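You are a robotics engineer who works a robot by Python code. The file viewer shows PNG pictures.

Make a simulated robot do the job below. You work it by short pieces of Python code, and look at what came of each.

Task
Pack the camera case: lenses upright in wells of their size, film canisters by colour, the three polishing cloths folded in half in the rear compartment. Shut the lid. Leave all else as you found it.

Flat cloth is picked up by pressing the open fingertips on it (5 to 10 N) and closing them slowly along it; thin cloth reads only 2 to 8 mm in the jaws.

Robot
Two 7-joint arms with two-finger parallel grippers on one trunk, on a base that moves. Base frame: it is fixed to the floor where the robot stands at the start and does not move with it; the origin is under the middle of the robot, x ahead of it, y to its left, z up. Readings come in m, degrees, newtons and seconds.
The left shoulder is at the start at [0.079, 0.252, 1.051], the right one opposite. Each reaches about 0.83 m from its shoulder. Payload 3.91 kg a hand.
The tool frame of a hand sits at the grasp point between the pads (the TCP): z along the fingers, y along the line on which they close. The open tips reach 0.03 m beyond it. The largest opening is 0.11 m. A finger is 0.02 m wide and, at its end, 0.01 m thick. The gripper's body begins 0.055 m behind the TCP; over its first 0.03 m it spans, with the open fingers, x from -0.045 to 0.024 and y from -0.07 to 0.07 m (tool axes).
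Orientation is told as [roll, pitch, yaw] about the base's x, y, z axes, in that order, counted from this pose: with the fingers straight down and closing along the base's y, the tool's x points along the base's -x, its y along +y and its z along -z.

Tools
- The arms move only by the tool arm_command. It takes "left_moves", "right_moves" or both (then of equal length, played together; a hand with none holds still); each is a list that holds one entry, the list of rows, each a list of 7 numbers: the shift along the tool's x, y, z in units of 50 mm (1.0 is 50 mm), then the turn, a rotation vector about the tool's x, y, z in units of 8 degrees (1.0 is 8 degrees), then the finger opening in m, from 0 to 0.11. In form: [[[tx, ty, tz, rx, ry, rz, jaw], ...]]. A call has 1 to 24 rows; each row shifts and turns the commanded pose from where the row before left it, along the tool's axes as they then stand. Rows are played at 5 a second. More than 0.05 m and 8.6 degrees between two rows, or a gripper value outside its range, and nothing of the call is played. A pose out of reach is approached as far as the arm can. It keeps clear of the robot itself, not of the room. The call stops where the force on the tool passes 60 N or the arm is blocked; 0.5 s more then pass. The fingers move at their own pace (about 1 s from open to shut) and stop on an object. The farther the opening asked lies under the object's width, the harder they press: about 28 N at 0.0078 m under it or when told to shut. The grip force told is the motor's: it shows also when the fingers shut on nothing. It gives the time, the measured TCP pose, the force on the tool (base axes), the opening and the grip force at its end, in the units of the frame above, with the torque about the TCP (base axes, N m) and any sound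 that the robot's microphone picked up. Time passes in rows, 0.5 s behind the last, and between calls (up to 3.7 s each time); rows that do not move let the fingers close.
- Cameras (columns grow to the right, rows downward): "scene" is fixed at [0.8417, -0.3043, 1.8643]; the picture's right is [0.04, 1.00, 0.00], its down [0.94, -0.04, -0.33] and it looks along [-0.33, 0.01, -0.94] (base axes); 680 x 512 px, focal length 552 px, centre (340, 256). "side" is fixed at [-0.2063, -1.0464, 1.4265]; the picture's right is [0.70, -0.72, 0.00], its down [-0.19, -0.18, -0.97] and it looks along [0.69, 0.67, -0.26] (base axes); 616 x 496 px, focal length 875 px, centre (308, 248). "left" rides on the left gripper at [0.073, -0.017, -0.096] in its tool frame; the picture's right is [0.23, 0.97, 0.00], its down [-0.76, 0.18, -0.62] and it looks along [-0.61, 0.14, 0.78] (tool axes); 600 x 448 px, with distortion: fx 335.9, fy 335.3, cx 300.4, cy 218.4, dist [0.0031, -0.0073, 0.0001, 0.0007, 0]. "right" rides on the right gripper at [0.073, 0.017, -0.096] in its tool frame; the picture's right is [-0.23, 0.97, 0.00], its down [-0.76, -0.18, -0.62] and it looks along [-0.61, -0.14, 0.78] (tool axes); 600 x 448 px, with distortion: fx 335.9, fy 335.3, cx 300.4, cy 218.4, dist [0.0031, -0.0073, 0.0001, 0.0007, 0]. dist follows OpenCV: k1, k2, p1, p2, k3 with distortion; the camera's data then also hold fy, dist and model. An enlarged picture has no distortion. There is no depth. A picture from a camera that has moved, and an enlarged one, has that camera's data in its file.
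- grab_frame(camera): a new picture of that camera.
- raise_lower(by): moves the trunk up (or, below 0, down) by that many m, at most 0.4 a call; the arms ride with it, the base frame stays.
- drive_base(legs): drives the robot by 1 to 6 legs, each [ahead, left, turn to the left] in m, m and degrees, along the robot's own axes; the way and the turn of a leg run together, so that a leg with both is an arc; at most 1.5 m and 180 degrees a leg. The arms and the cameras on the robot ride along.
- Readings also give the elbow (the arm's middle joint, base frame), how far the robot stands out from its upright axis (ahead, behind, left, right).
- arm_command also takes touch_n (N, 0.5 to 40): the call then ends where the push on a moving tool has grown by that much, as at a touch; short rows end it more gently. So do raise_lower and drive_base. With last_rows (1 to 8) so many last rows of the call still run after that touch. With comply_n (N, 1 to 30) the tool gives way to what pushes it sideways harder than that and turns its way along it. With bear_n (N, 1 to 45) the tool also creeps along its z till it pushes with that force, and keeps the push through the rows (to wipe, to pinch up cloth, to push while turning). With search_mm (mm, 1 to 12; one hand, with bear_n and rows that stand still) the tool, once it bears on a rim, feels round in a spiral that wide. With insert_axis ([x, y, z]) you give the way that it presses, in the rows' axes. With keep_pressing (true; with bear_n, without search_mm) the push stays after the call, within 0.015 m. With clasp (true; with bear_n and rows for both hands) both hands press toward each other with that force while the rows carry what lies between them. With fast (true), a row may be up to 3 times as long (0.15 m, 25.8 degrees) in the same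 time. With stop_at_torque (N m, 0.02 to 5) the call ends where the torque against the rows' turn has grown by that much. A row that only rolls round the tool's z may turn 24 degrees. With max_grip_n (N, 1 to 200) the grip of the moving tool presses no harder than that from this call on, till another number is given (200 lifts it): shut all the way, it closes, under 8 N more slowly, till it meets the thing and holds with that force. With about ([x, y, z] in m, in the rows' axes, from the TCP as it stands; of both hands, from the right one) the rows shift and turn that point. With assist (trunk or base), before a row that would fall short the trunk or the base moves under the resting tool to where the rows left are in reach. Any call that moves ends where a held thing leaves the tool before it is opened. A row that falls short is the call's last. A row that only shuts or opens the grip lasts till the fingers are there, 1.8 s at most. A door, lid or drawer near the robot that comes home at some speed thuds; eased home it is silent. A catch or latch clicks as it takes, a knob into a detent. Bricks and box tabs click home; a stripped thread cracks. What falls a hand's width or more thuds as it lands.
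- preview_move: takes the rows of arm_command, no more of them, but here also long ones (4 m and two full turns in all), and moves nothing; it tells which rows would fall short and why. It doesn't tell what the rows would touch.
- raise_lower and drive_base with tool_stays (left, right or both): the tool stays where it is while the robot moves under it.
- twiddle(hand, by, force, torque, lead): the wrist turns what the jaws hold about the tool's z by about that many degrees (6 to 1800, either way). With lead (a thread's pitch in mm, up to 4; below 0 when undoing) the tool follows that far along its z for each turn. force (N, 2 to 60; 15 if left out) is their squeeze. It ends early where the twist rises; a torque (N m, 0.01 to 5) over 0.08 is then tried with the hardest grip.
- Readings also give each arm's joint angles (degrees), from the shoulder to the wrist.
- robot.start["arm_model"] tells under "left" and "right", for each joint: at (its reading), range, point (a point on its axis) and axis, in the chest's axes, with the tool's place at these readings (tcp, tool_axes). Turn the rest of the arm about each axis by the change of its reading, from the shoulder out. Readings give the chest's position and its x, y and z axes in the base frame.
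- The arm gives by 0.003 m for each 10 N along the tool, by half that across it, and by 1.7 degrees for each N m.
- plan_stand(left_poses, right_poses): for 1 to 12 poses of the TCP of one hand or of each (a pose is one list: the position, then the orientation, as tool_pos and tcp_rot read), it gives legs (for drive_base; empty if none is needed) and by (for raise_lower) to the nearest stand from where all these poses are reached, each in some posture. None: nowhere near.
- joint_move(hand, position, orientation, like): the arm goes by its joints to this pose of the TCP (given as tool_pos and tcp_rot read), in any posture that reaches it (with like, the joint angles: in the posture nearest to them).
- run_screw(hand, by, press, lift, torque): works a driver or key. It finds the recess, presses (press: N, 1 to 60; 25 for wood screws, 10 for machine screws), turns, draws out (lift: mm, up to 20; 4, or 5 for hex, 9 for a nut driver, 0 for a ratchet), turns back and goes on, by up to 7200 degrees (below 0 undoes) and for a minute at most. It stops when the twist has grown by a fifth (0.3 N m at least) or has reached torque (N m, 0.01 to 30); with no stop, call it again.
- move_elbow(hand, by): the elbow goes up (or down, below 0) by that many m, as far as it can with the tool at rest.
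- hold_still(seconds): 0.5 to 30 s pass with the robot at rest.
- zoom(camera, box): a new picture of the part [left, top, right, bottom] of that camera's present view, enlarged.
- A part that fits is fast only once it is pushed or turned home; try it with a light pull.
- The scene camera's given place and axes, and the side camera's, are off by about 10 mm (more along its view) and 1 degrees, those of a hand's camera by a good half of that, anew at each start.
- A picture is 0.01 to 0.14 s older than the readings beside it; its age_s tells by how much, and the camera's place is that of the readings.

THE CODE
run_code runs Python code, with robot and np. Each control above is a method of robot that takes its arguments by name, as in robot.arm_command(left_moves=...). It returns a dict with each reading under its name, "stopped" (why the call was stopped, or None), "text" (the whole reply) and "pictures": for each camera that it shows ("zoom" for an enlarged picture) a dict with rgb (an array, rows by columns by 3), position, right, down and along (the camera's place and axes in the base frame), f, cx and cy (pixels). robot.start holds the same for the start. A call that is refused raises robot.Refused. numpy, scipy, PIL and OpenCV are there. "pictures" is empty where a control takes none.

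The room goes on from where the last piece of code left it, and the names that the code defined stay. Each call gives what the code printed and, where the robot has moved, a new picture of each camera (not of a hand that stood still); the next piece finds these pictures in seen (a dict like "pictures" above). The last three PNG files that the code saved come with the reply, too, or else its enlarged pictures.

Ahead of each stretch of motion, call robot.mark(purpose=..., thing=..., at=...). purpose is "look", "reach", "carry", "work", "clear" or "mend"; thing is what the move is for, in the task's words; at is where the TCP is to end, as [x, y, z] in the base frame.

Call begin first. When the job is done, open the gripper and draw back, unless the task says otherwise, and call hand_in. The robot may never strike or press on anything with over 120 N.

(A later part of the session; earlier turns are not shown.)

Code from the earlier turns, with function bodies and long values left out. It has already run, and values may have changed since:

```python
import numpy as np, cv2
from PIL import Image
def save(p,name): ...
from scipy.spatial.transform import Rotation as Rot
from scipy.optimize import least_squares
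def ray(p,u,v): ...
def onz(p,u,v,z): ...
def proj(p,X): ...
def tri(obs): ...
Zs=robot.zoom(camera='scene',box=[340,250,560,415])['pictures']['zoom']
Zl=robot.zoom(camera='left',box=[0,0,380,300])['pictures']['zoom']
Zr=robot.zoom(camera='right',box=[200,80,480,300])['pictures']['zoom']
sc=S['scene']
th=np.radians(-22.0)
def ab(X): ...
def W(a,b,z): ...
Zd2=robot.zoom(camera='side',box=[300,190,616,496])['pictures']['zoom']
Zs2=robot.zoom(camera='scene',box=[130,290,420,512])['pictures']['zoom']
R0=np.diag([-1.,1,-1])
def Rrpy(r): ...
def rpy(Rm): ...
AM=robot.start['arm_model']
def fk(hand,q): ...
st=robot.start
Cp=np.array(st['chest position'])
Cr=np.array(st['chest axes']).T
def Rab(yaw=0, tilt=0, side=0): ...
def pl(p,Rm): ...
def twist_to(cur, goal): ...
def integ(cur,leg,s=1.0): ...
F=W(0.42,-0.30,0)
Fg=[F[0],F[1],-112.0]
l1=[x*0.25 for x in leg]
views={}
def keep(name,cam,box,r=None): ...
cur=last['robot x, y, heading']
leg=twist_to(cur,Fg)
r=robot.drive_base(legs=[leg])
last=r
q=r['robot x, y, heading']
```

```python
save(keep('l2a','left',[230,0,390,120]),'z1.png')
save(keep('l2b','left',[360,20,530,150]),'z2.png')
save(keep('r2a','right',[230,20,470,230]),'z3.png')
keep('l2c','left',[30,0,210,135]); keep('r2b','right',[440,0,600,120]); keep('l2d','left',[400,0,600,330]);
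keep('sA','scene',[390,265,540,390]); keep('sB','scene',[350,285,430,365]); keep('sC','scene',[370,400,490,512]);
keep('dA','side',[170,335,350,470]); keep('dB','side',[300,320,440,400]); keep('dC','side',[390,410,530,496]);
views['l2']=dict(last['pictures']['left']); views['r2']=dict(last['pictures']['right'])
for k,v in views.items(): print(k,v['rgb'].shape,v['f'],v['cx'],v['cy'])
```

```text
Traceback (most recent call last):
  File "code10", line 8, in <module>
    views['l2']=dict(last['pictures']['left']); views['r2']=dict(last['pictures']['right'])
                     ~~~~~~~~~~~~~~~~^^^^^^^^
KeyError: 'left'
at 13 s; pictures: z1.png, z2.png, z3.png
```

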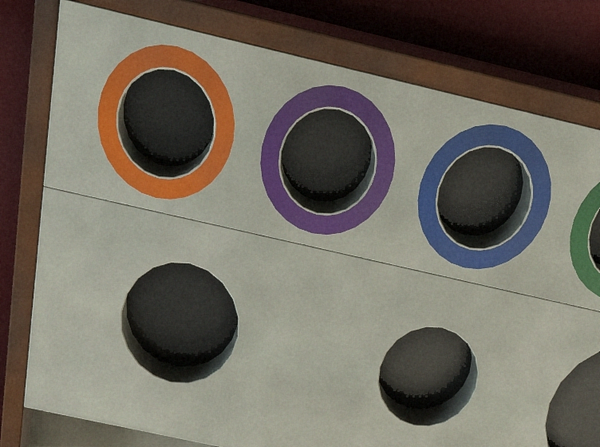

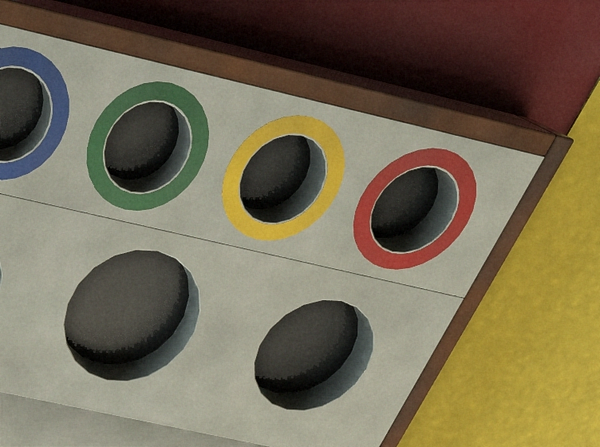

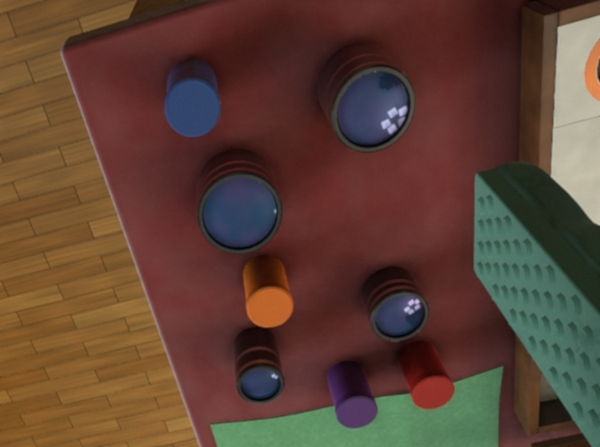

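```python
views['l2']=dict(seen['left']); views['r2']=dict(seen['right'])
def mosaic(names,fn,cols=2):
    ims=[views[n]['rgb'] if isinstance(n,str) else n for n in names]
    H=max(i.shape[0] for i in ims); Wd=max(i.shape[1] for i in ims)
    rows=(len(ims)+cols-1)//cols
    out=np.zeros((H*rows,Wd*cols,3),np.uint8)
    for k,i in enumerate(ims): out[(k//cols)*H:(k//cols)*H+i.shape[0],(k%cols)*Wd:(k%cols)*Wd+i.shape[1]]=i
    Image.fromarray(out).save(fn)
save(views['l2c'],'z1.png'); save(views['r2b'],'z2.png'); save(views['l2d'],'z3.png')
for k,v in views.items(): print(k,v['rgb'].shape,v['f'],v['cx'],v['cy'])
```

```text
l1 (447, 600, 3) 650.8 359.0 307.6
r1 (447, 600, 3) 490.3 161.2 301.9
l2a (447, 600, 3) 1246.4 264.7 812.4
l2b (447, 600, 3) 1148.8 -194.7 680.8
r2a (447, 600, 3) 713.1 194.9 422.0
l2c (447, 600, 3) 1097.8 893.0 719.8
r2b (447, 600, 3) 1232.8 -508.4 808.1
l2d (447, 600, 3) 451.8 179.3 296.1
sA (512, 680, 3) 2262.1 -172.0 -36.9
sB (512, 680, 3) 3534.6 20.0 -185.6
sC (512, 680, 3) 2524.7 -71.4 -658.3
dA (496, 616, 3) 2994.2 472.3 -280.7
dB (496, 616, 3) 3849.7 35.2 -244.8
dC (496, 616, 3) 3849.7 -360.8 -595.2
l2 (448, 600, 3) 335.9 300.4 218.4
r2 (448, 600, 3) 335.9 300.4 218.4
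at 13 s; pictures: z1.png, z2.png, z3.png
```

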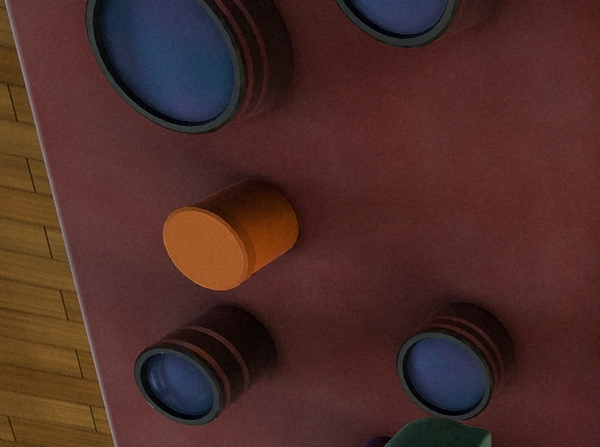

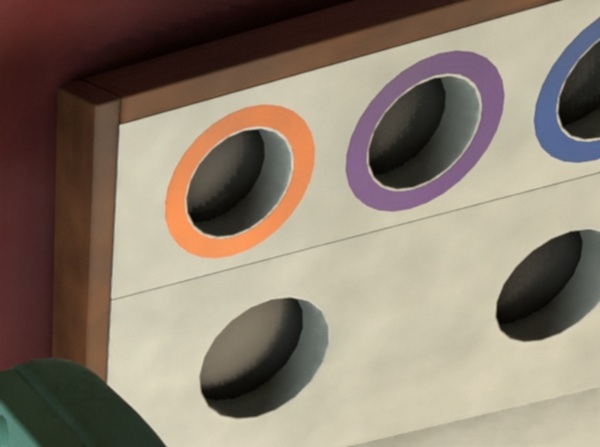

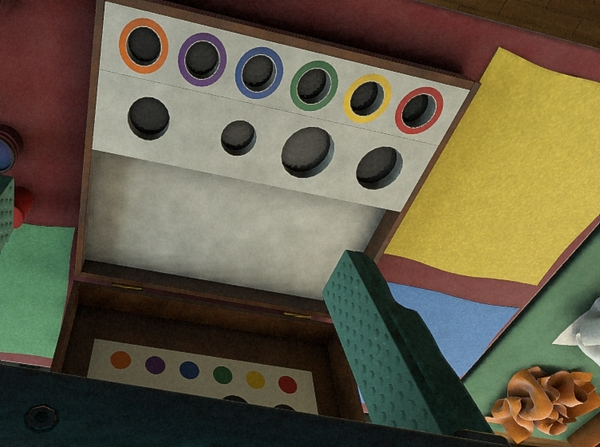

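```python
save(views['sA'],'z1.png'); save(views['dA'],'z2.png'); save(views['dC'],'z3.png')
```

```text
at 13 s; pictures: z1.png, z2.png, z3.png
```

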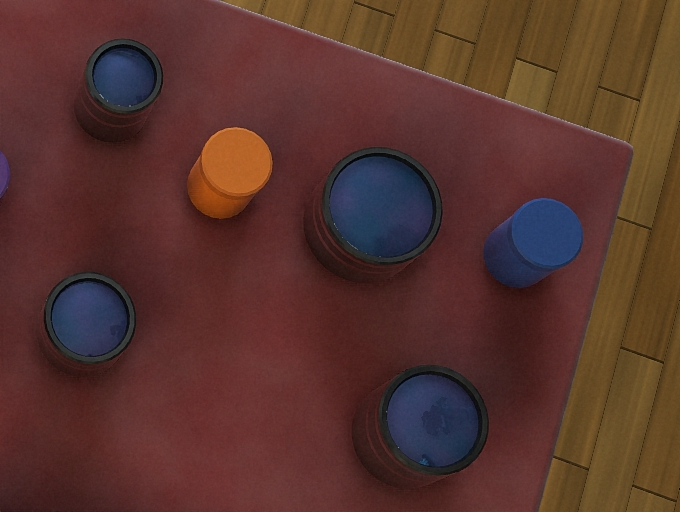

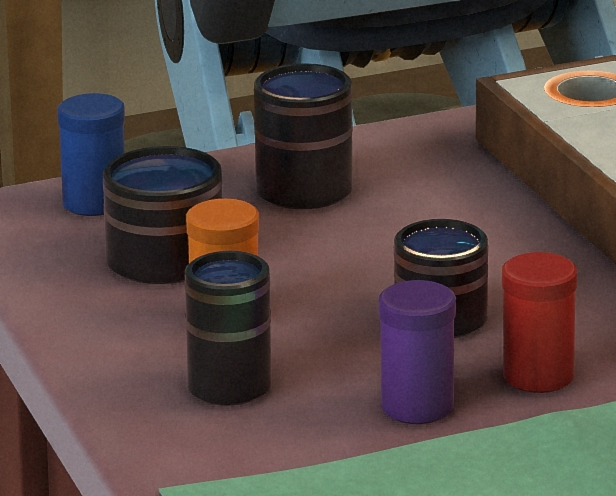

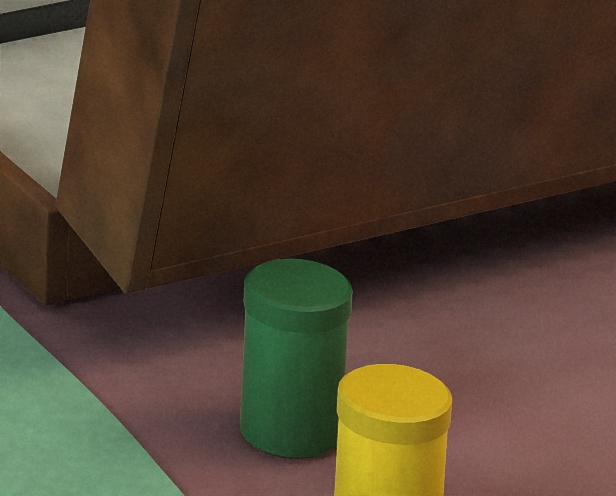

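```python
from scipy.ndimage import map_coordinates, gaussian_filter
def fitc(p,c0,r0,win=0.002,n=72,iters=3,sig=1.2,mode='any',arc=None,draw=None,col=(255,255,0)):
    """fit horizontal circle at height c0[2]; returns centre, r, rms, frac inliers"""
    im=gaussian_filter(p['rgb'].astype(float),(sig,sig,0)); H,Wd=im.shape[:2]
    c=np.array(c0,float); r=r0
    for it in range(iters):
        w=win*(1 if it==0 else 0.6 if it==1 else 0.35)
        t=np.linspace(0,2*np.pi,n,endpoint=False) if arc is None else np.linspace(arc[0],arc[1],n)
        s=np.linspace(-w,w,41)
        D=np.stack([np.cos(t),np.sin(t),0*t],-1)
        P=c+D[:,None,:]*(r+s)[None,:,None]
        uv=proj(p,P.reshape(-1,3)).reshape(n,41,2)-0.5
        ok=((uv[...,0]>1)&(uv[...,0]<Wd-2)&(uv[...,1]>1)&(uv[...,1]<H-2)).all(1)
        v=np.stack([map_coordinates(im[...,k],[uv[...,1],uv[...,0]],order=1,mode='nearest') for k in range(3)],-1)
        g=np.gradient(v,axis=1)
        if mode=='any': m=np.linalg.norm(g,axis=-1)
        elif mode=='up': m=g.sum(-1)
        elif mode=='down': m=-g.sum(-1)
        else: m=mode(v,g)
        j=m.argmax(1); ok&=(j>0)&(j<40)
        E=P[np.arange(n),j][ok]
        if len(E)<8: return None
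        f=lambda x: np.linalg.norm(E[:,:2]-x[:2],axis=1)-x[2]
        so=least_squares(f,[c[0],c[1],r],loss='cauchy',f_scale=0.0002,x_scale=0.001)
        c[:2]=so.x[:2]; r=so.x[2]; e=f(so.x)
    if draw is not None:
        for q in proj(p,E): cv2.circle(draw,(int(q[0]),int(q[1])),1,col,-1)
    inl=np.abs(e)<0.0004
    return c,r,float(np.sqrt(np.mean(e[inl]**2))) if inl.any() else 9,inl.sum()/n
ZT=0.815
Z0={'blue':.868,'orange':.868,'purple':.868,'red':.868,'L1':.872,'L2':.857,'L3':.863,'L4':.876}
R0_={'blue':.016,'orange':.016,'purple':.016,'red':.016,'L1':.0175,'L2':.0205,'L3':.027,'L4':.0235}
for k,r_ in zip(['Wo','Wp','Wb','Wg','Wy','Wr','w1','w2','w3','w4'],[.0245]*6+[.022,.019,.0285,.025]): Z0[k]=0.855; R0_[k]=r_
views['Zs']=dict(Zs,cam='scene'); views['Zl']=dict(Zl,cam='left'); views['Zr']=dict(Zr,cam='right')
seeds={
'sA':{'L1':(124,76),'orange':(237,161),'L3':(382,206),'blue':(547,233),'L2':(90,318),'L4':(434,420)},
'Zs':{'purple':(110,178),'red':(83,270)},
'l2a':{'Wo':(166,123),'Wp':(328,162),'Wb':(485,198),'w1':(180,323),'w2':(428,377)},
'l2b':{'Wg':(148,147),'Wy':(283,178),'Wr':(415,209),'w3':(132,316),'w4':(314,356)},
'l2c':{'orange':(206,248),'L1':(177,386),'L2':(444,374),'L3':(165,45)},
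'r2a':{'blue':(192,107),'L4':(373,108),'L3':(240,212),'orange':(269,306),'L1':(262,383),'L2':(400,316),'purple':(356,411),'red':(432,391)},
'r2b':{'Wo':(240,181),'Wp':(425,131),'w1':(264,357)},
'l1':{'L1':(133,133),'orange':(216,164),'L3':(305,163),'blue':(398,164),'L2':(175,244),'L4':(350,268),'Wo':(316,374),'Wp':(312,411),'w1':(252,378)},
'sC':{'Wo':(370,206),'Wp':(329,353),'w1':(199,185),'w2':(119,437)},
'Zl':{'L1':(324,235),'L2':(305,305),'L3':(423,296),'L4':(416,366),'orange':(368,275),'blue':(479,321)},
}
meas={}; dr=[]
for vn,d in seeds.items():
    p=views[vn]; im=p['rgb'].copy()
    for k,(u,v) in d.items():
        o=fitc(p,onz(p,u,v,Z0[k]),R0_[k],win=0.002,draw=im,mode='up' if k[0]=='w' else 'any')
        if o is None: print(vn,k,'fail'); continue
        meas[(vn,k)]=(proj(p,o[0]),o[1]/abs(p['position'][2]-Z0[k]))
        print(vn,k,ab(o[0])[:2],'d=%.4f'%(2*o[1]),'rms %.5f inl %.2f'%o[2:], proj(p,o[0])-(u,v))
    dr.append(im)
mosaic(dr[:4],'z1.png'); mosaic(dr[4:8],'z2.png'); mosaic(dr[8:],'z3.png')
```

```text
sA L1 [0.0704 0.2389] d=0.0357 rms 0.00013 inl 0.75 [ 0.2455 -0.2845]
sA orange [0.0904 0.1788] d=0.0320 rms 0.00014 inl 0.99 [-0.0452  0.6497]
sA L3 [0.0861 0.1107] d=0.0545 rms 0.00014 inl 0.92 [ 0.4558 -0.6988]
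sA blue [0.0748 0.0387] d=0.0320 rms 0.00016 inl 0.86 [0.4297 0.0914]
sA L2 [0.1781 0.2198] d=0.0402 rms 0.00021 inl 0.78 [-1.0839 -1.0929]
sA L4 [0.174  0.0669] d=0.0473 rms 0.00015 inl 0.88 [-0.0482 -0.3182]
Zs purple [0.1359 0.2887] d=0.0319 rms 0.00018 inl 0.90 [0.6699 0.2053]
Zs red [0.1939 0.2858] d=0.0318 rms 0.00021 inl 0.83 [0.8133 0.3947]
l2a Wo fail
l2a Wp fail
l2a Wb fail
l2a w1 [0.3441 0.1394] d=0.0414 rms 0.00012 inl 0.97 [-0.1499  1.3588]
l2a w2 [0.4359 0.1396] d=0.0358 rms 0.00013 inl 1.00 [-0.163   0.6583]
l2b Wg [0.4914 0.078 ] d=0.0445 rms 0.00012 inl 1.00 [-0.6582  1.2091]
l2b Wy [0.5456 0.078 ] d=0.0446 rms 0.00014 inl 1.00 [-0.2844  1.8881]
l2b Wr [0.6    0.0781] d=0.0446 rms 0.00016 inl 0.99 [-0.7566  1.6151]
l2b w3 [0.51   0.1397] d=0.0539 rms 0.00013 inl 0.96 [-0.5024  1.7425]
l2b w4 [0.5901 0.1399] d=0.0474 rms 0.00018 inl 0.99 [-0.7906  0.9579]
l2c orange [0.1116 0.1684] d=0.0305 rms 0.00013 inl 0.96 [-0.0932  1.6707]
l2c L1 [0.0932 0.2259] d=0.0339 rms 0.00016 inl 0.68 [1.699  0.4769]
l2c L2 [0.1967 0.2047] d=0.0389 rms 0.00018 inl 0.75 [ 3.7089 -0.5334]
l2c L3 [0.1081 0.1003] d=0.0530 rms 0.00019 inl 0.31 [ 2.5867 -1.8666]
r2a blue [0.0744 0.0118] d=0.0304 rms 0.00020 inl 0.85 [0.3743 2.0983]
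r2a L4 [0.1701 0.0344] d=0.0437 rms 0.00015 inl 0.49 [0.3347 2.676 ]
r2a L3 [0.0875 0.0777] d=0.0539 rms 0.00018 inl 0.51 [-0.4816 -0.1162]
r2a orange [0.0936 0.1447] d=0.0304 rms 0.00019 inl 0.76 [0.6401 1.964 ]
r2a L1 [0.0768 0.1997] d=0.0334 rms 0.00020 inl 0.60 [-1.4712 -0.2455]
r2a L2 [0.1785 0.18  ] d=0.0383 rms 0.00019 inl 0.62 [-0.2883  1.8177]
r2a purple [0.1406 0.2455] d=0.0301 rms 0.00019 inl 0.58 [1.0397 1.0478]
r2a red [0.1956 0.2414] d=0.0296 rms 0.00023 inl 0.72 [1.1322 1.8838]
r2b Wo [0.3113 0.0485] d=0.0443 rms 0.00014 inl 1.00 [-1.0532  2.939 ]
r2b Wp [0.3653 0.0474] d=0.0443 rms 0.00016 inl 1.00 [-1.2034  2.9386]
r2b w1 [0.3263 0.1092] d=0.0410 rms 0.00017 inl 1.00 [-0.5281  2.7845]
l1 L1 [0.0671 0.2213] d=0.0323 rms 0.00017 inl 0.76 [-0.2668  1.4012]
l1 orange [0.0855 0.1635] d=0.0305 rms 0.00020 inl 0.85 [0.1238 0.5736]
l1 L3 [0.0772 0.0984] d=0.0526 rms 0.00018 inl 0.47 [ 0.2983 -1.9073]
l1 blue [0.0696 0.0297] d=0.0307 rms 0.00018 inl 0.93 [0.3909 1.068 ]
l1 L2 [0.1677 0.1998] d=0.0380 rms 0.00022 inl 0.36 [0.4553 0.2195]
l1 L4 [0.1593 0.0551] d=0.0473 rms 0.00020 inl 0.47 [ 0.3621 -1.5399]
l1 Wo [0.3053 0.0721] d=0.0445 rms 0.00018 inl 0.69 [0.0663 0.1637]
l1 Wp [0.3598 0.072 ] d=0.0445 rms 0.00022 inl 0.60 [-0.1879  0.9253]
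l1 w1 [0.3192 0.1338] d=0.0414 rms 0.00021 inl 0.69 [0.2312 0.8892]
sC Wo [0.3286 0.1127] d=0.0470 rms 0.00021 inl 0.50 [-1.646   0.0756]
sC Wp [0.3841 0.1116] d=0.0495 rms 0.00021 inl 0.56 [-0.2995  2.6298]
sC w1 [0.3424 0.1757] d=0.0430 rms 0.00021 inl 0.56 [-0.4373 -2.3415]
sC w2 [0.4369 0.176 ] d=0.0386 rms 0.00022 inl 0.53 [0.0235 0.0843]
Zl L1 [0.0579 0.2286] d=0.0307 rms 0.00022 inl 0.53 [-0.2638  0.9831]
Zl L2 [0.1592 0.2082] d=0.0400 rms 0.00020 inl 0.40 [-0.5354 -0.4021]
Zl L3 [0.0693 0.1065] d=0.0538 rms 0.00021 inl 0.44 [-0.0615  0.2181]
Zl L4 [0.1528 0.0633] d=0.0457 rms 0.00019 inl 0.47 [-0.3143  0.0892]
Zl orange [0.078 0.17 ] d=0.0304 rms 0.00023 inl 0.65 [-0.6478  1.4707]
Zl blue [0.0592 0.0374] d=0.0332 rms 0.00018 inl 0.32 [0.1286 0.233 ]
at 13 s; pictures: z1.png, z2.png, z3.png
```

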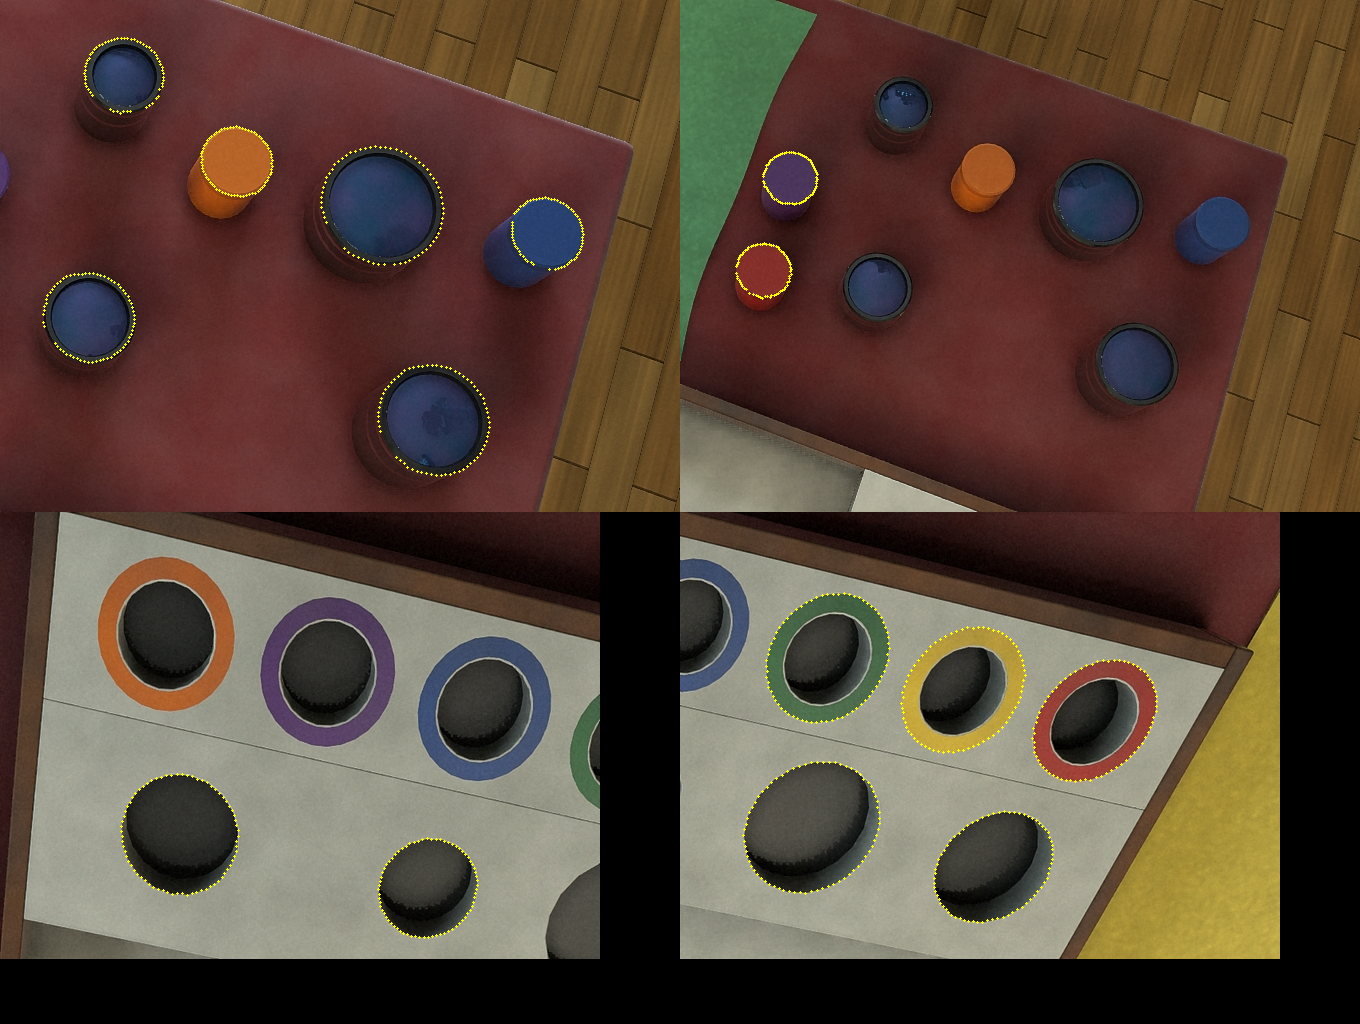

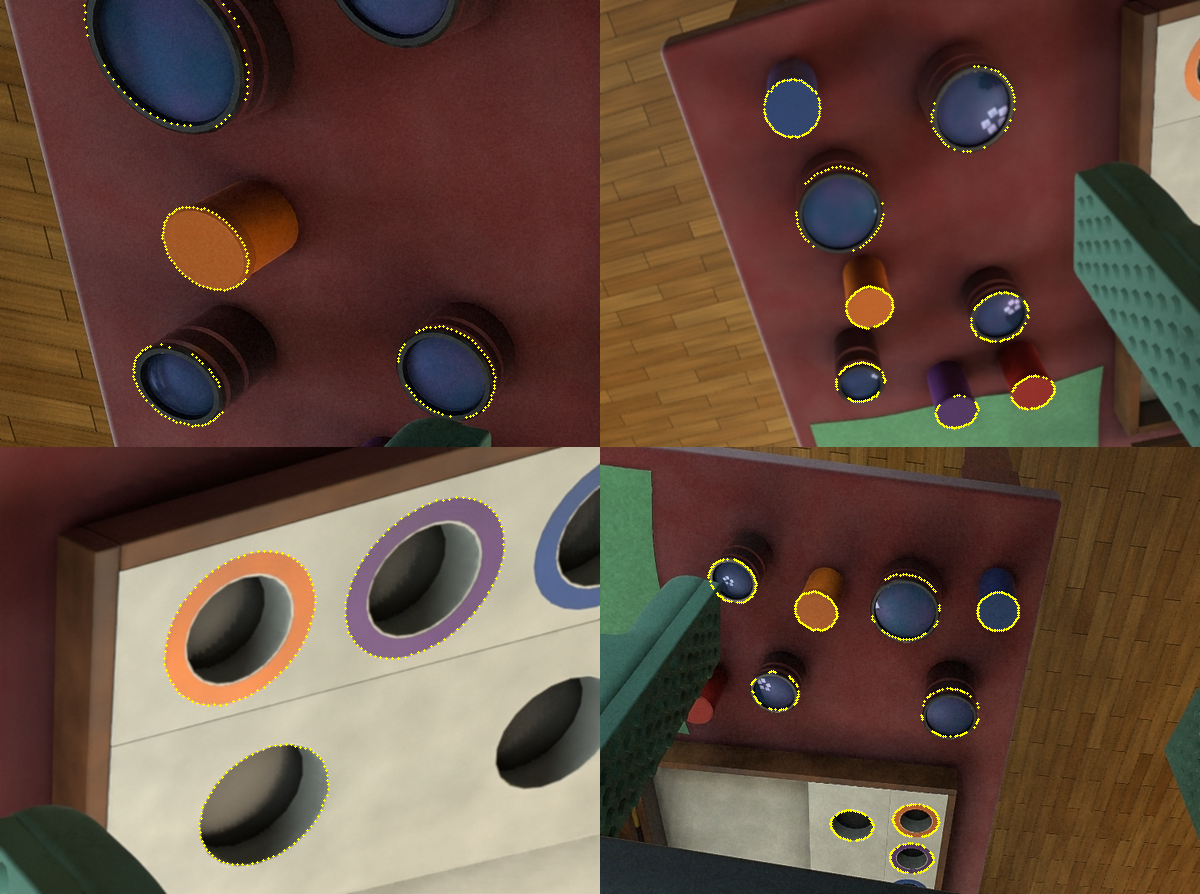

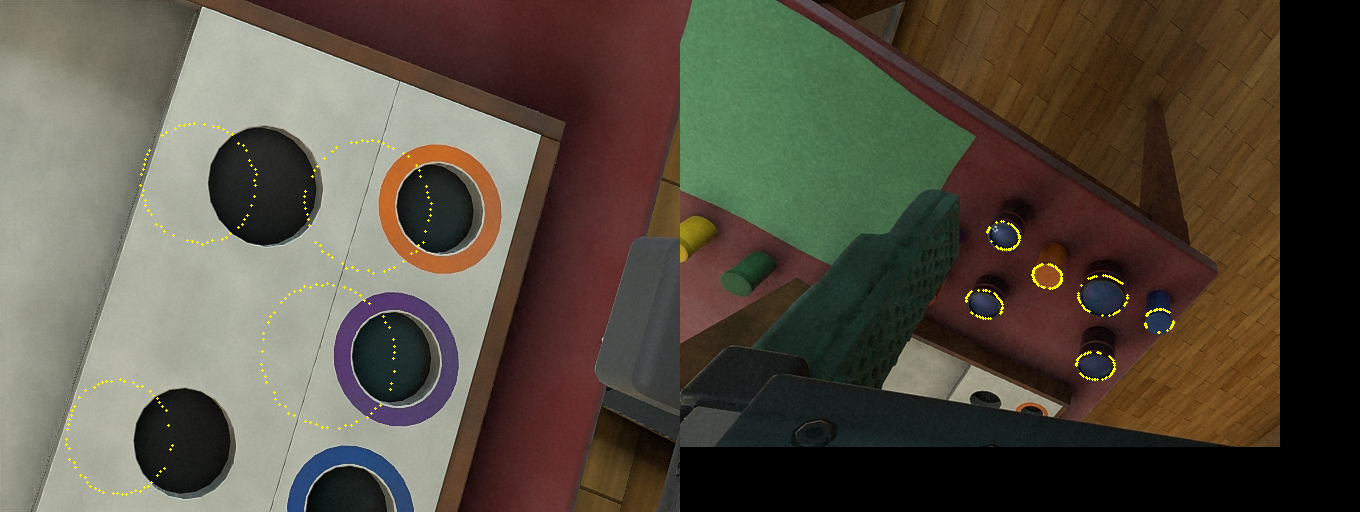

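```python
for k in ['Wo','Wp','Wb','Wg','Wy','Wr']: R0_[k]=0.0223
def add(vn,k,u,v,r=None,win=0.002,mode=None,im=None,z=None):
    p=views[vn]; z=Z0[k] if z is None else z
    o=fitc(p,onz(p,u,v,z),r or R0_[k],win=win,draw=im,mode=mode or ('up' if k[0]=='w' else 'any'))
    if o is None: print(vn,k,'fail'); return
    meas[(vn,k)]=(proj(p,o[0]),o[1]/abs(p['position'][2]-z))
    print(vn,k,ab(o[0])[:2],'d=%.4f'%(2*o[1]),'rms %.5f inl %.2f'%o[2:])
for k,(u,v) in {'Wo':(166,123),'Wp':(328,162),'Wb':(485,198)}.items(): add('l2a',k,u,v)
for k,(u,v) in {'Wo':(440,209),'Wp':(396,359)}.items(): add('sC',k,u,v,r=.0232)
for k,(u,v) in {'w1':(265,186),'w2':(185,443)}.items(): add('sC',k,u,v)
for key in list(meas):
    if key[1][0]=='L' and key[0]!='sA': del meas[key]
    elif key[0]=='Zl': del meas[key]
# manual points
for vn,d in {'dA':{'blue':(91,107),'orange':(223,214),'purple':(418,296),'red':(539,268),'L1':(227,268),'L2':(441,238),'L3':(162,170),'L4':(303,83)},
             'Zl':{'orange':(367.5,276),'blue':(479,321),'green':(57,284)},'Zr':{'purple':(425,282),'red':(407,331),'yellow':(127,382)},
             'dC':{'green':(298,286),'yellow':(395,393)},'r1':{'blue':(553,174),'red':(312,330),'purple':(302,295)},
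             'r2a':{'L4':(373,108),'L3':(240,212),'L1':(262,383),'L2':(400,316)},'l2c':{'L1':(177,386),'L2':(444,374)}}.items():
    for k,uv in d.items(): meas[(vn,k)]=(np.array(uv,float),None)
views['Zd2']=dict(Zd2,cam='side')
for k,uv in {'Wo':(172,269),'Wp':(220,260.5),'w1':(214,289)}.items(): meas[('Zd2',k)]=(np.array(uv,float),None)
grp={'l2a':'l2','l2b':'l2','l2c':'l2','r2a':'r2','r2b':'r2','l1':'l1','r1':'r1','Zl':'l0','Zr':'r0'}
stand={'l2':2,'r2':2,'l1':1,'r1':1,'l0':0,'r0':0}
standpos={0:np.array([0,0,0.]),1:np.array([.188,.257,0]),2:np.array([1.076,.202,0])}
def corr(p,m,e=None,s=None,sp=None):
    # m: mount error in camera axes (3 shift, 3 rot); e: arm error (world shift, rot); s: stand error (x,y,yaw)
    Rc=np.stack([p['right'],p['down'],p['along']],1); U,_,Vt=np.linalg.svd(Rc); Rc=U@Vt
    pos=p['position']+Rc@m[:3]; Rc=Rc@Rot.from_rotvec(m[3:]).as_matrix()
    if e is not None:
        pos=pos+e[:3]; Rc=Rot.from_rotvec(e[3:]).as_matrix()@Rc
    if s is not None:
        Rz=Rot.from_rotvec([0,0,s[2]]).as_matrix(); pos=Rz@(pos-sp)+sp+np.array([s[0],s[1],0]); Rc=Rz@Rc
    q=dict(p); q.update(position=pos,right=Rc[:,0],down=Rc[:,1],along=Rc[:,2]); return q
def BA(ref=2,verbose=True,extra=None):
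    names=sorted({k for _,k in meas}); groups=sorted({grp[v] for v,_ in meas if v in grp}); stands=sorted({stand[g] for g in groups}-{ref})
    idx={};x0=[];sg=[]
    def reg(n,v,s): idx[n]=slice(len(x0),len(x0)+len(v)); x0.extend(v); sg.extend(s)
    for c in('scene','side'): reg(c,[0]*6,[.008,.008,.015]+[.014]*3)
    for c in('left','right'): reg(c,[0]*6,[.004,.004,.007]+[.008]*3)
    for g in groups: reg('g'+g,[0]*6,[.002]*3+[.004]*3)
    for s in stands: reg('s%d'%s,[0]*3,[.01,.01,.01])
    for k in names:
        if k in PT: X=PT[k]
        else:
            v=[vn for vn,kk in meas if kk==k][0]; X=onz(views[v],*meas[(v,k)][0],Z0.get(k,.86)-0.01)
        reg(k,list(X)+[RD.get(k,R0_.get(k,.016))],[9]*4)
    x0=np.array(x0,float); sg=np.array(sg)
    def cam(x,vn):
        p=views[vn]
        if vn in grp:
            g=grp[vn]; s=stand[g]
            return corr(p,x[idx[p['cam']]],x[idx['g'+g]],x[idx['s%d'%s]] if s!=ref else None,standpos[s])
        return corr(p,x[idx[p['cam']]])
    vs=sorted({v for v,_ in meas})
    def res(x,show=False):
        out=[(x-x0)/sg]; C={v:cam(x,v) for v in vs}
        for (vn,k),(uv,rr) in meas.items():
            X=x[idx[k]]; q=C[vn]; dist=np.linalg.norm(X[:3]-q['position'])
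            e=(proj(q,X[:3])-uv)/q['f']*dist
            out.append(e/(0.0002 if rr else 0.0007))
            er=0
            if rr and k[0]!='L':
                er=rr*abs(q['position'][2]-X[2])-X[3]; out.append([er/0.00012])
            if show and (np.abs(e).max()>0.0006 or abs(er)>0.0003): print('  ',vn,k,e*1000,round(er*1000,2))
        for fam in (['Wo','Wp','Wb','Wg','Wy','Wr','w1','w2','w3','w4'],['blue','orange','purple','red','green','yellow']):
            zz=np.array([x[idx[k]][2] for k in fam if k in idx]); out.append((zz-zz.mean())/0.0002)
            zz=np.array([x[idx[k]][3] for k in fam[:6] if k in idx]); out.append((zz-zz.mean())/0.00005)
        if extra: out.append(extra(x,idx))
        return np.concatenate(out)
    so=least_squares(res,x0,loss='soft_l1',x_scale=0.001); x=so.x
    if verbose: res(x,True); print('cost',so.cost)
    for k in names: PT[k]=x[idx[k]][:3]; RD[k]=x[idx[k]][3]
    for c in('scene','side','left','right'): MT[c]=x[idx[c]]
    for g in groups: GE[g]=x[idx['g'+g]]
    for s in stands: SE[s]=x[idx['s%d'%s]]
    if verbose:
        for c in MT: print(c,MT[c][:3]*1000,np.degrees(MT[c][3:]))
        for g in groups: print(g,GE[g][:3]*1000,np.degrees(GE[g][3:]))
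        for s in stands: print('stand',s,SE[s][:2]*1000,np.degrees(SE[s][2]))
        for k in names: print(k,ab(PT[k]),'d=%.4f'%(2*RD[k]))
PT={};RD={};MT={};GE={};SE={}
BA()
```

```text
l2a Wo [0.3294 0.0778] d=0.0443 rms 0.00008 inl 1.00
l2a Wp [0.3833 0.0779] d=0.0444 rms 0.00009 inl 1.00
l2a Wb [0.4373 0.0779] d=0.0444 rms 0.00009 inl 1.00
sC Wo [0.3203 0.087 ] d=0.0462 rms 0.00010 inl 1.00
sC Wp [0.3766 0.0877] d=0.0462 rms 0.00009 inl 1.00
sC w1 [0.3348 0.1515] d=0.0431 rms 0.00013 inl 1.00
sC w2 [0.4306 0.1526] d=0.0373 rms 0.00013 inl 0.97
   r2a orange [ 0.1857 -0.8918] -0.12
   r2a red [ 0.0217 -0.0517] -0.52
   dA L2 [0.0431 0.6125] 0
   Zl orange [ 0.1668 -0.9808] 0
   Zl blue [-0.0264  0.6798] 0
   Zr purple [-0.1451 -0.6991] 0
   Zr red [0.2504 1.0145] 0
   r1 purple [-0.8459  0.0334] 0
   r2a L4 [-0.7555  1.2334] 0
   r2a L3 [-0.2565  1.1039] 0
   r2a L1 [-0.7408  0.8337] 0
   l2c L1 [ 1.1735 -0.076 ] 0
   l2c L2 [0.2587 1.2741] 0
   Zd2 Wo [ 0.7773 -0.2442] 0
cost 41.21808855934733
scene [9.5609 3.9243 2.6386] [-0.3486 -0.5433 -1.0569]
side [-2.5971  8.1276  0.107 ] [-0.4448 -0.089  -0.2822]
left [-0.5484 -2.3492 -9.6696] [ 0.0394 -0.2212 -0.6371]
right [3.749  6.7117 1.8267] [-1.0736 -0.3199  0.6019]
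l0 [-0.1963 -0.0176  1.3109] [-0.0486 -0.127  -0.0596]
l1 [-0.0512 -0.0902 -0.9714] [0.0431 0.1344 0.0299]
l2 [ 0.0179  0.4808 -0.1795] [-0.0088  0.0397  0.0728]
r0 [0.1262 0.0775 1.0046] [ 0.0064 -0.1827  0.0107]
r1 [0.0015 0.0136 0.3624] [ 0.0682 -0.0399 -0.0128]
r2 [ 0.0658 -0.9732 -0.9222] [ 0.0846  0.0804 -0.1263]
stand 0 [-1.7533  1.5206] -0.2654764037612201
stand 1 [-1.249  -1.9516] 0.06499449479996297
L1 [0.0715 0.2358 0.8521] d=0.0350
L2 [0.1801 0.214  0.8357] d=0.0410
L3 [0.0844 0.1053 0.8415] d=0.0540
L4 [0.1724 0.0586 0.8537] d=0.0470
Wb [0.4362 0.075  0.8332] d=0.0471
Wg [0.4932 0.0745 0.8332] d=0.0471
Wo [0.3218 0.076  0.8332] d=0.0471
Wp [0.379  0.0755 0.8333] d=0.0471
Wr [0.6074 0.0735 0.8332] d=0.0471
Wy [0.5503 0.074  0.8332] d=0.0471
blue [0.0718 0.0331 0.8479] d=0.0322
green [0.3068 0.4596 0.8479] d=0.0322
orange [0.0905 0.1745 0.848 ] d=0.0322
purple [0.1388 0.2848 0.8479] d=0.0322
red [0.1975 0.2808 0.8479] d=0.0322
w1 [0.3378 0.1412 0.833 ] d=0.0438
w2 [0.4352 0.1403 0.8332] d=0.0380
w3 [0.5134 0.1396 0.8332] d=0.0572
w4 [0.5975 0.1389 0.8332] d=0.0503
yellow [0.2975 0.5246 0.8479] d=0.0322
at 13 s; pictures: none, as the robot has not moved
```

```python
def cv_(vn):
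    p=views[vn]
    if vn in grp or vn in('l2','r2','l2d'):
        g=grp.get(vn,vn[:2]); s=stand[g]; cam='left' if g[0]=='l' else 'right'
        return corr(p,MT[cam],GE[g],SE.get(s),standpos[s])
    return corr(p,MT[p['cam']])
def circ(c,r,n=60):
    t=np.linspace(0,2*np.pi,n,endpoint=False); return np.array(c)+r*np.stack([np.cos(t),np.sin(t),0*t],-1)
def dots(im,p,P,col=(255,255,0),rad=1):
    for q in np.atleast_2d(proj(p,np.array(P))):
        if np.all(np.isfinite(q)) and np.abs(q).max()<5000: cv2.circle(im,(int(q[0]),int(q[1])),rad,col,-1)
ims=[]
for vn,ks in (('r2b',['w1','Wo','Wp']),('l2b',['w3','w4','Wg','Wy','Wr'])):
    q=cv_(vn); im=q['rgb'].copy()
    for k in ks:
        rr=RD[k] if k[0]=='w' else 0.0165
        for d,c in ((0.02,(255,0,0)),(0.03,(0,255,0))): dots(im,q,circ(PT[k]-[0,0,d],rr,40),c)
    ims.append(im)
mosaic(ims,'z1.png')
q=cv_('l2a')
for k in ('Wo','Wp','Wb'):
    o=fitc(q,PT[k],0.0162,win=0.0009,mode='up'); print(k,2*o[1],o[2:])
# table height from bases
q=cv_('dA')
for k,(u,v) in {'purple':(418,423),'red':(539,392),'L1':(229,404),'L4':(305,208),'L3':(162,283),'blue':(92,215)}.items():
    o,d=ray(q,u,v); r_=RD[k] if k[0]=='L' else 0.015
    dist=np.linalg.norm(PT[k][:2]-o[:2])-r_; print(k,'base z',o[2]+d[2]/np.linalg.norm(d[:2])*dist)
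q=cv_('l2d')
ZT=0.796
for n,(u,v,z) in {'y1':(499,47,ZT),'y3':(535,285,ZT),'y4':(385,253,ZT),'b1':(518,309,ZT),'tab':(600,215,ZT),'tab2':(462,385,ZT),'caseFL':(481,83,.836),'foam r':(92,151,.833),'foam l':(400,212,.833),'rear r':(78,274,.836),'rear l':(330,313,.836),'floor rr':(86,260,.80),'gc':(74,227,ZT)}.items():
    print(n,ab(onz(q,u,v,z)))
for k,o in {'knob':[('Zd2',547,22),('Zs2',72,358)],'lid outer':[('Zd2',362,86),('Zs2',212,26)],'lid inner':[('Zd2',328,61),('Zs2',278,46)],'case rr':[('Zd2',272,391),('Zs2',423,169)],'case fr':[('Zd2',118,264),('sC',564,122)]}.items():
    views['Zs2']=dict(Zs2,cam='scene')
    X,e=tri([(cv_(a),u,v) for a,u,v in o]); print(k,ab(X),e)
views['sc']=dict(sc,cam='scene'); q=cv_('sc')
for n,(u,v) in {'tc_r':(260,205),'tc_l':(536,299),'front':(487,512),'back':(117,512),'cl1':(271,211),'cl2':(384,255),'cl3':(341,370),'cl4':(229,303)}.items():
    print(n,ab(onz(q,u,v,ZT)))
```

```text
Wo 0.03267979028589751 (0.00010049060975895789, np.float64(1.0))
Wp 0.03268009976389985 (0.00010056438442036405, np.float64(0.9861111111111112))
Wb 0.032747983161790985 (0.00011259247358170068, np.float64(0.9861111111111112))
purple base z 0.7968013624342163
red base z 0.7969389666798126
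L1 base z 0.7971280687503399
L4 base z 0.797574270845391
L3 base z 0.7970778499448526
blue base z 0.7974493499608094
y1 [0.6735 0.0057 0.796 ]
y3 [0.9185 0.2625 0.796 ]
y4 [0.683  0.2592 0.796 ]
b1 [0.925  0.3073 0.796 ]
tab [0.9213 0.1466 0.796 ]
tab2 [0.9463 0.48   0.796 ]
caseFL [0.651  0.0357 0.836 ]
foam r [0.2834 0.1879 0.833 ]
foam l [0.6476 0.1829 0.833 ]
rear r [0.2812 0.3559 0.836 ]
rear l [0.6309 0.3463 0.836 ]
floor rr [0.2857 0.3572 0.8   ]
gc [0.2653 0.3109 0.796 ]
knob [0.4677 0.4593 1.1703] [0.0001, 0.0001]
lid outer [0.2794 0.4763 1.1404] [0.0014, 0.0014]
lid inner [0.2773 0.4327 1.15  ] [0.0004, 0.0004]
case rr [0.2786 0.3619 0.8328] [0.0015, 0.0015]
case fr [0.2736 0.0403 0.833 ] [0.0003, 0.0003]
tc_r [0.0057 0.5885 0.796 ]
tc_l [-0.0035 -0.0043  0.796 ]
front [ 0.4026 -0.021   0.796 ]
back [0.6362 0.5865 0.796 ]
cl1 [0.0101 0.5614 0.796 ]
cl2 [0.0173 0.3077 0.796 ]
cl3 [0.2646 0.3067 0.796 ]
cl4 [0.2218 0.5607 0.796 ]
at 13 s; pictures: z1.png
```

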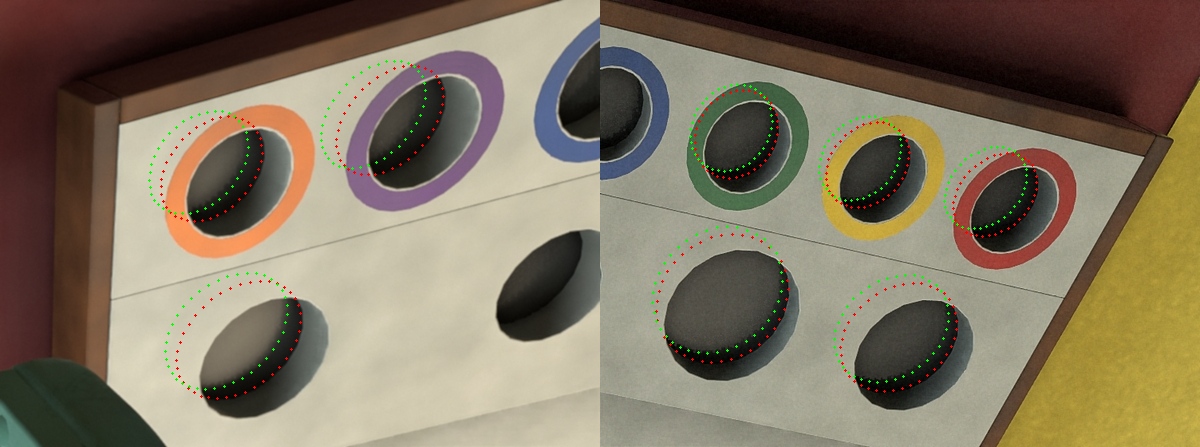

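```python
from scipy.spatial.transform import Slerp
ZT=0.797; ZF=0.8332; ZW=0.813
def pose(h,r=None):
    r=r or last; return np.array(r[h+'_tool_pos']),Rrpy(r[h+'_tcp_rot'])
def torows(p,Rm,Ps,Rs,jaws):
    out=[]
    for P,Q,j in zip(Ps,Rs,jaws):
        t=Rm.T@(P-p)/0.05; w=np.degrees(Rot.from_matrix(Rm.T@Q).as_rotvec())/8
        out.append([float(x) for x in list(t)+list(w)+[j]]); p,Rm=P,Q
    return out
def dense(pts,rad=0.04):
    pts=[np.array(p,float) for p in pts]; out=[pts[0]]
    for i in range(1,len(pts)-1):
        a,b,c=pts[i-1],pts[i],pts[i+1]; la,lc=np.linalg.norm(b-a),np.linalg.norm(c-b)
        ri=rad[i-1] if hasattr(rad,'__len__') else rad
        ra=min(ri,la*(0.5 if i>1 else 0.8)); rc=min(ri,lc*(0.5 if i<len(pts)-2 else 0.8))
        s=b+(a-b)/la*ra; e=b+(c-b)/lc*rc
        for t in np.linspace(0,1,12): out.append((1-t)**2*s+2*t*(1-t)*b+t*t*e)
    out.append(pts[-1]); return np.array(out)
def prof(n,ramp=2.0):
    t=np.arange(n)+0.5; v=np.minimum(1,np.minimum(t+0.3,n-t+0.3)/(ramp+0.3)); return np.cumsum(v)/v.sum()
def plan(p,Rm,pts,R1=None,jaw=0.11,jaw0=None,step=0.042,rad=0.04,n=None,rr=(0,1),jr=(0,0.6),rstep=7.5):
    D=dense([p]+list(pts),rad); s=np.r_[0,np.cumsum(np.linalg.norm(np.diff(D,axis=0),axis=1))]; Lh=s[-1]
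    R1=Rm if R1 is None else R1; rv=Rot.from_matrix(Rm.T@R1).as_rotvec(); ang=np.degrees(np.linalg.norm(rv))
    m=n or 1
    while True:
        u=prof(m); ur=np.clip((u-rr[0])/(rr[1]-rr[0]),0,1)
        if n or (np.diff(np.r_[0,u]).max()*Lh<=step and np.diff(np.r_[0,ur]).max()*ang<=rstep): break
        m+=1
    Ps=np.stack([np.interp(u*Lh,s,D[:,k]) for k in range(3)],-1)
    Rs=[Rm@Rot.from_rotvec(rv*x).as_matrix() for x in ur]
    js=[jaw]*m if jaw0 is None else [jaw if x>=jr[0] else jaw0 for x in u]
    return Ps,Rs,js
def rows_for(h,pts,R1=None,**k):
    p,Rm=pose(h); return torows(p,Rm,*plan(p,Rm,pts,R1,**k))
def show(r,hs=('left','right')):
    print('t',r['time_s'],'stopped',r['stopped'],'chest z',r['chest position'][2])
    for h in hs:
        p,Rm=pose(h,r); print(h,ab(p),r[h+'_tcp_rot'],'F',r[h+'_force'],'gap',r[h+'_finger_gap'],'grip',r[h+'_gripper_force'],'q',r[h+'_joint angles'],'elb',ab(r[h+'_elbow']))
    known=set(robot.start.keys())
    for ln in r['text'].split('\n'):
        if ln.split(':')[0] not in known: print('  >>',ln)
def cmd(**k):
    global last
    hs=[h for h in('left','right') if h+'_moves' in k]
    for h in hs: k[h+'_moves']=[k[h+'_moves']]
    last=robot.arm_command(**k); show(last,hs); return last
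def mark(purpose,thing,at): robot.mark(purpose=purpose,thing=thing,at=[round(float(x),4) for x in at])
Rf=Rab(-90)
up=lambda z: np.array([0,0,z])
p,Rm=pose('right')
seq=[PT['L4']+up(.07),PT['L4']+up(.01),PT['w4']+up(.09),PT['w4']+up(.045),PT['L3']+up(.07),PT['L3']+up(.01),PT['w3']+up(.045),PT['L1']+up(.01),PT['w2']+up(.05),PT['blue']+up(.01),PT['Wb']+up(.05),PT['purple']+up(.01),PT['Wr']+up(.05)]
print(robot.preview_move(right_moves=[torows(p,Rm,seq,[Rf]*len(seq),[.07]*len(seq))])['text'])
LP=W(0.80,0.06,1.08)
rl=rows_for('left',[LP],Rf); print(len(rl))
print(robot.preview_move(left_moves=[rl])['text'])
```

```text
Traceback (most recent call last):
  File "code16", line 54, in <module>
    print(robot.preview_move(right_moves=[torows(p,Rm,seq,[Rf]*len(seq),[.07]*len(seq))])['text'])
          ~~~~~~~~~~~~~~~~~~^^^^^^^^^^^^^^^^^^^^^^^^^^^^^^^^^^^^^^^^^^^^^^^^^^^^^^^^^^^^^
Refused: row 13 goes too far
at 13 s; pictures: scene, side
```

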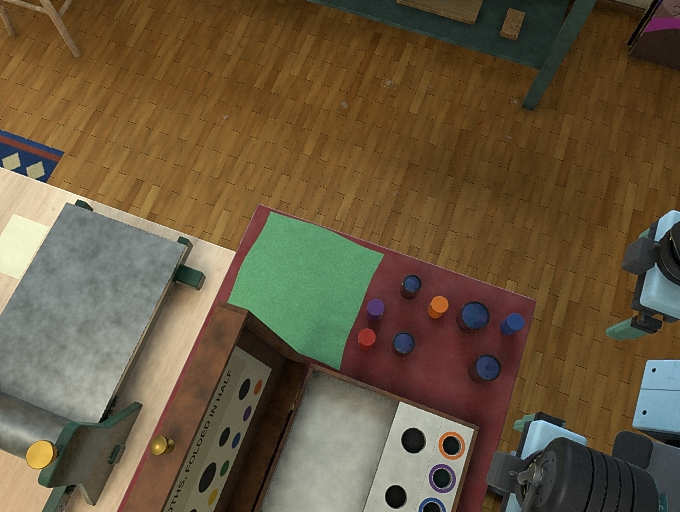

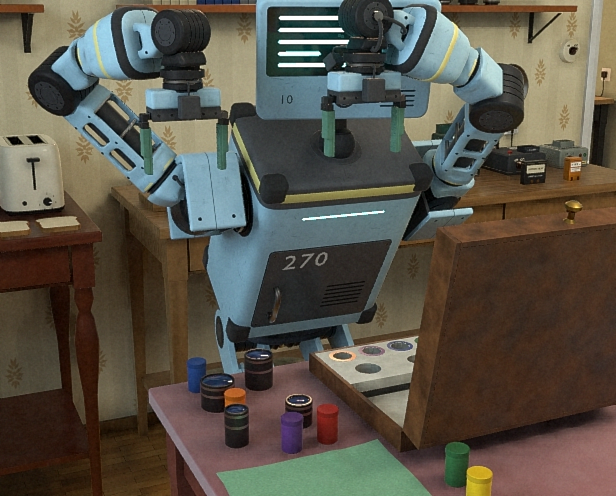

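```python
LP=W(0.80,0.06,1.08)
pL,RL=pose('left')
for sq in (seq[:9],[seq[0]]+seq[9:]):
    n=len(sq)
    r=robot.preview_move(right_moves=[torows(p,Rm,sq,[Rf]*n,[.07]*n)],left_moves=[torows(pL,RL,[LP]*n,[Rf]*n,[.07]*n)])
    print(r['text']); print({k:v for k,v in r.items() if k not in('text','pictures')})
```

```text
left hand would fall short: row 1, 2, 3, 4, 5, 6, 7, 8, 9 (row 1: the arm would meet the robot's body; short by 0.371 m and 1.0 degrees; another posture of the arm reaches the last pose; with assist the robot looks for a place from which the rows are in reach)
right hand would fall short: row 3, 4, 5, 7, 8, 9 (row 3: joint 2 at its end (1 is at the shoulder); short by 0.297 m and 0.0 degrees; another posture of the arm reaches the last pose; with assist the robot looks for a place from which the rows are in reach)
{'stopped': None, 'left hand would fall short': "row 1, 2, 3, 4, 5, 6, 7, 8, 9 (row 1: the arm would meet the robot's body; short by 0.371 m and 1.0 degrees; another posture of the arm reaches the last pose; with assist the robot looks for a place from which the rows are in reach)", 'right hand would fall short': 'row 3, 4, 5, 7, 8, 9 (row 3: joint 2 at its end (1 is at the shoulder); short by 0.297 m and 0.0 degrees; another posture of the arm reaches the last pose; with assist the robot looks for a place from which the rows are in reach)'}
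left hand would fall short: row 1, 2, 3, 4, 5 (row 1: the arm would meet the robot's body; short by 0.371 m and 1.0 degrees; another posture of the arm reaches the last pose; with assist the robot looks for a place from which the rows are in reach)
right hand would fall short: row 3, 4, 5 (row 3: joint 2 at its end (1 is at the shoulder); short by 0.129 m and 0.0 degrees; no clear posture reaches the last pose from here; it does with the base 0.071 m ahead and 0.071 to the left; it does with the tool turned by [6.0, -14.0, 0.0] degrees about the base axes; with assist the robot looks for a place from which the rows are in reach)
{'stopped': None, 'left hand would fall short': "row 1, 2, 3, 4, 5 (row 1: the arm would meet the robot's body; short by 0.371 m and 1.0 degrees; another posture of the arm reaches the last pose; with assist the robot looks for a place from which the rows are in reach)", 'right hand would fall short': 'row 3, 4, 5 (row 3: joint 2 at its end (1 is at the shoulder); short by 0.129 m and 0.0 degrees; no clear posture reaches the last pose from here; it does with the base 0.071 m ahead and 0.071 to the left; it does with the tool turned by [6.0, -14.0, 0.0] degrees about the base axes; with assist the robot looks for a place from which the rows are in reach)'}
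at 13 s; pictures: scene, side
```

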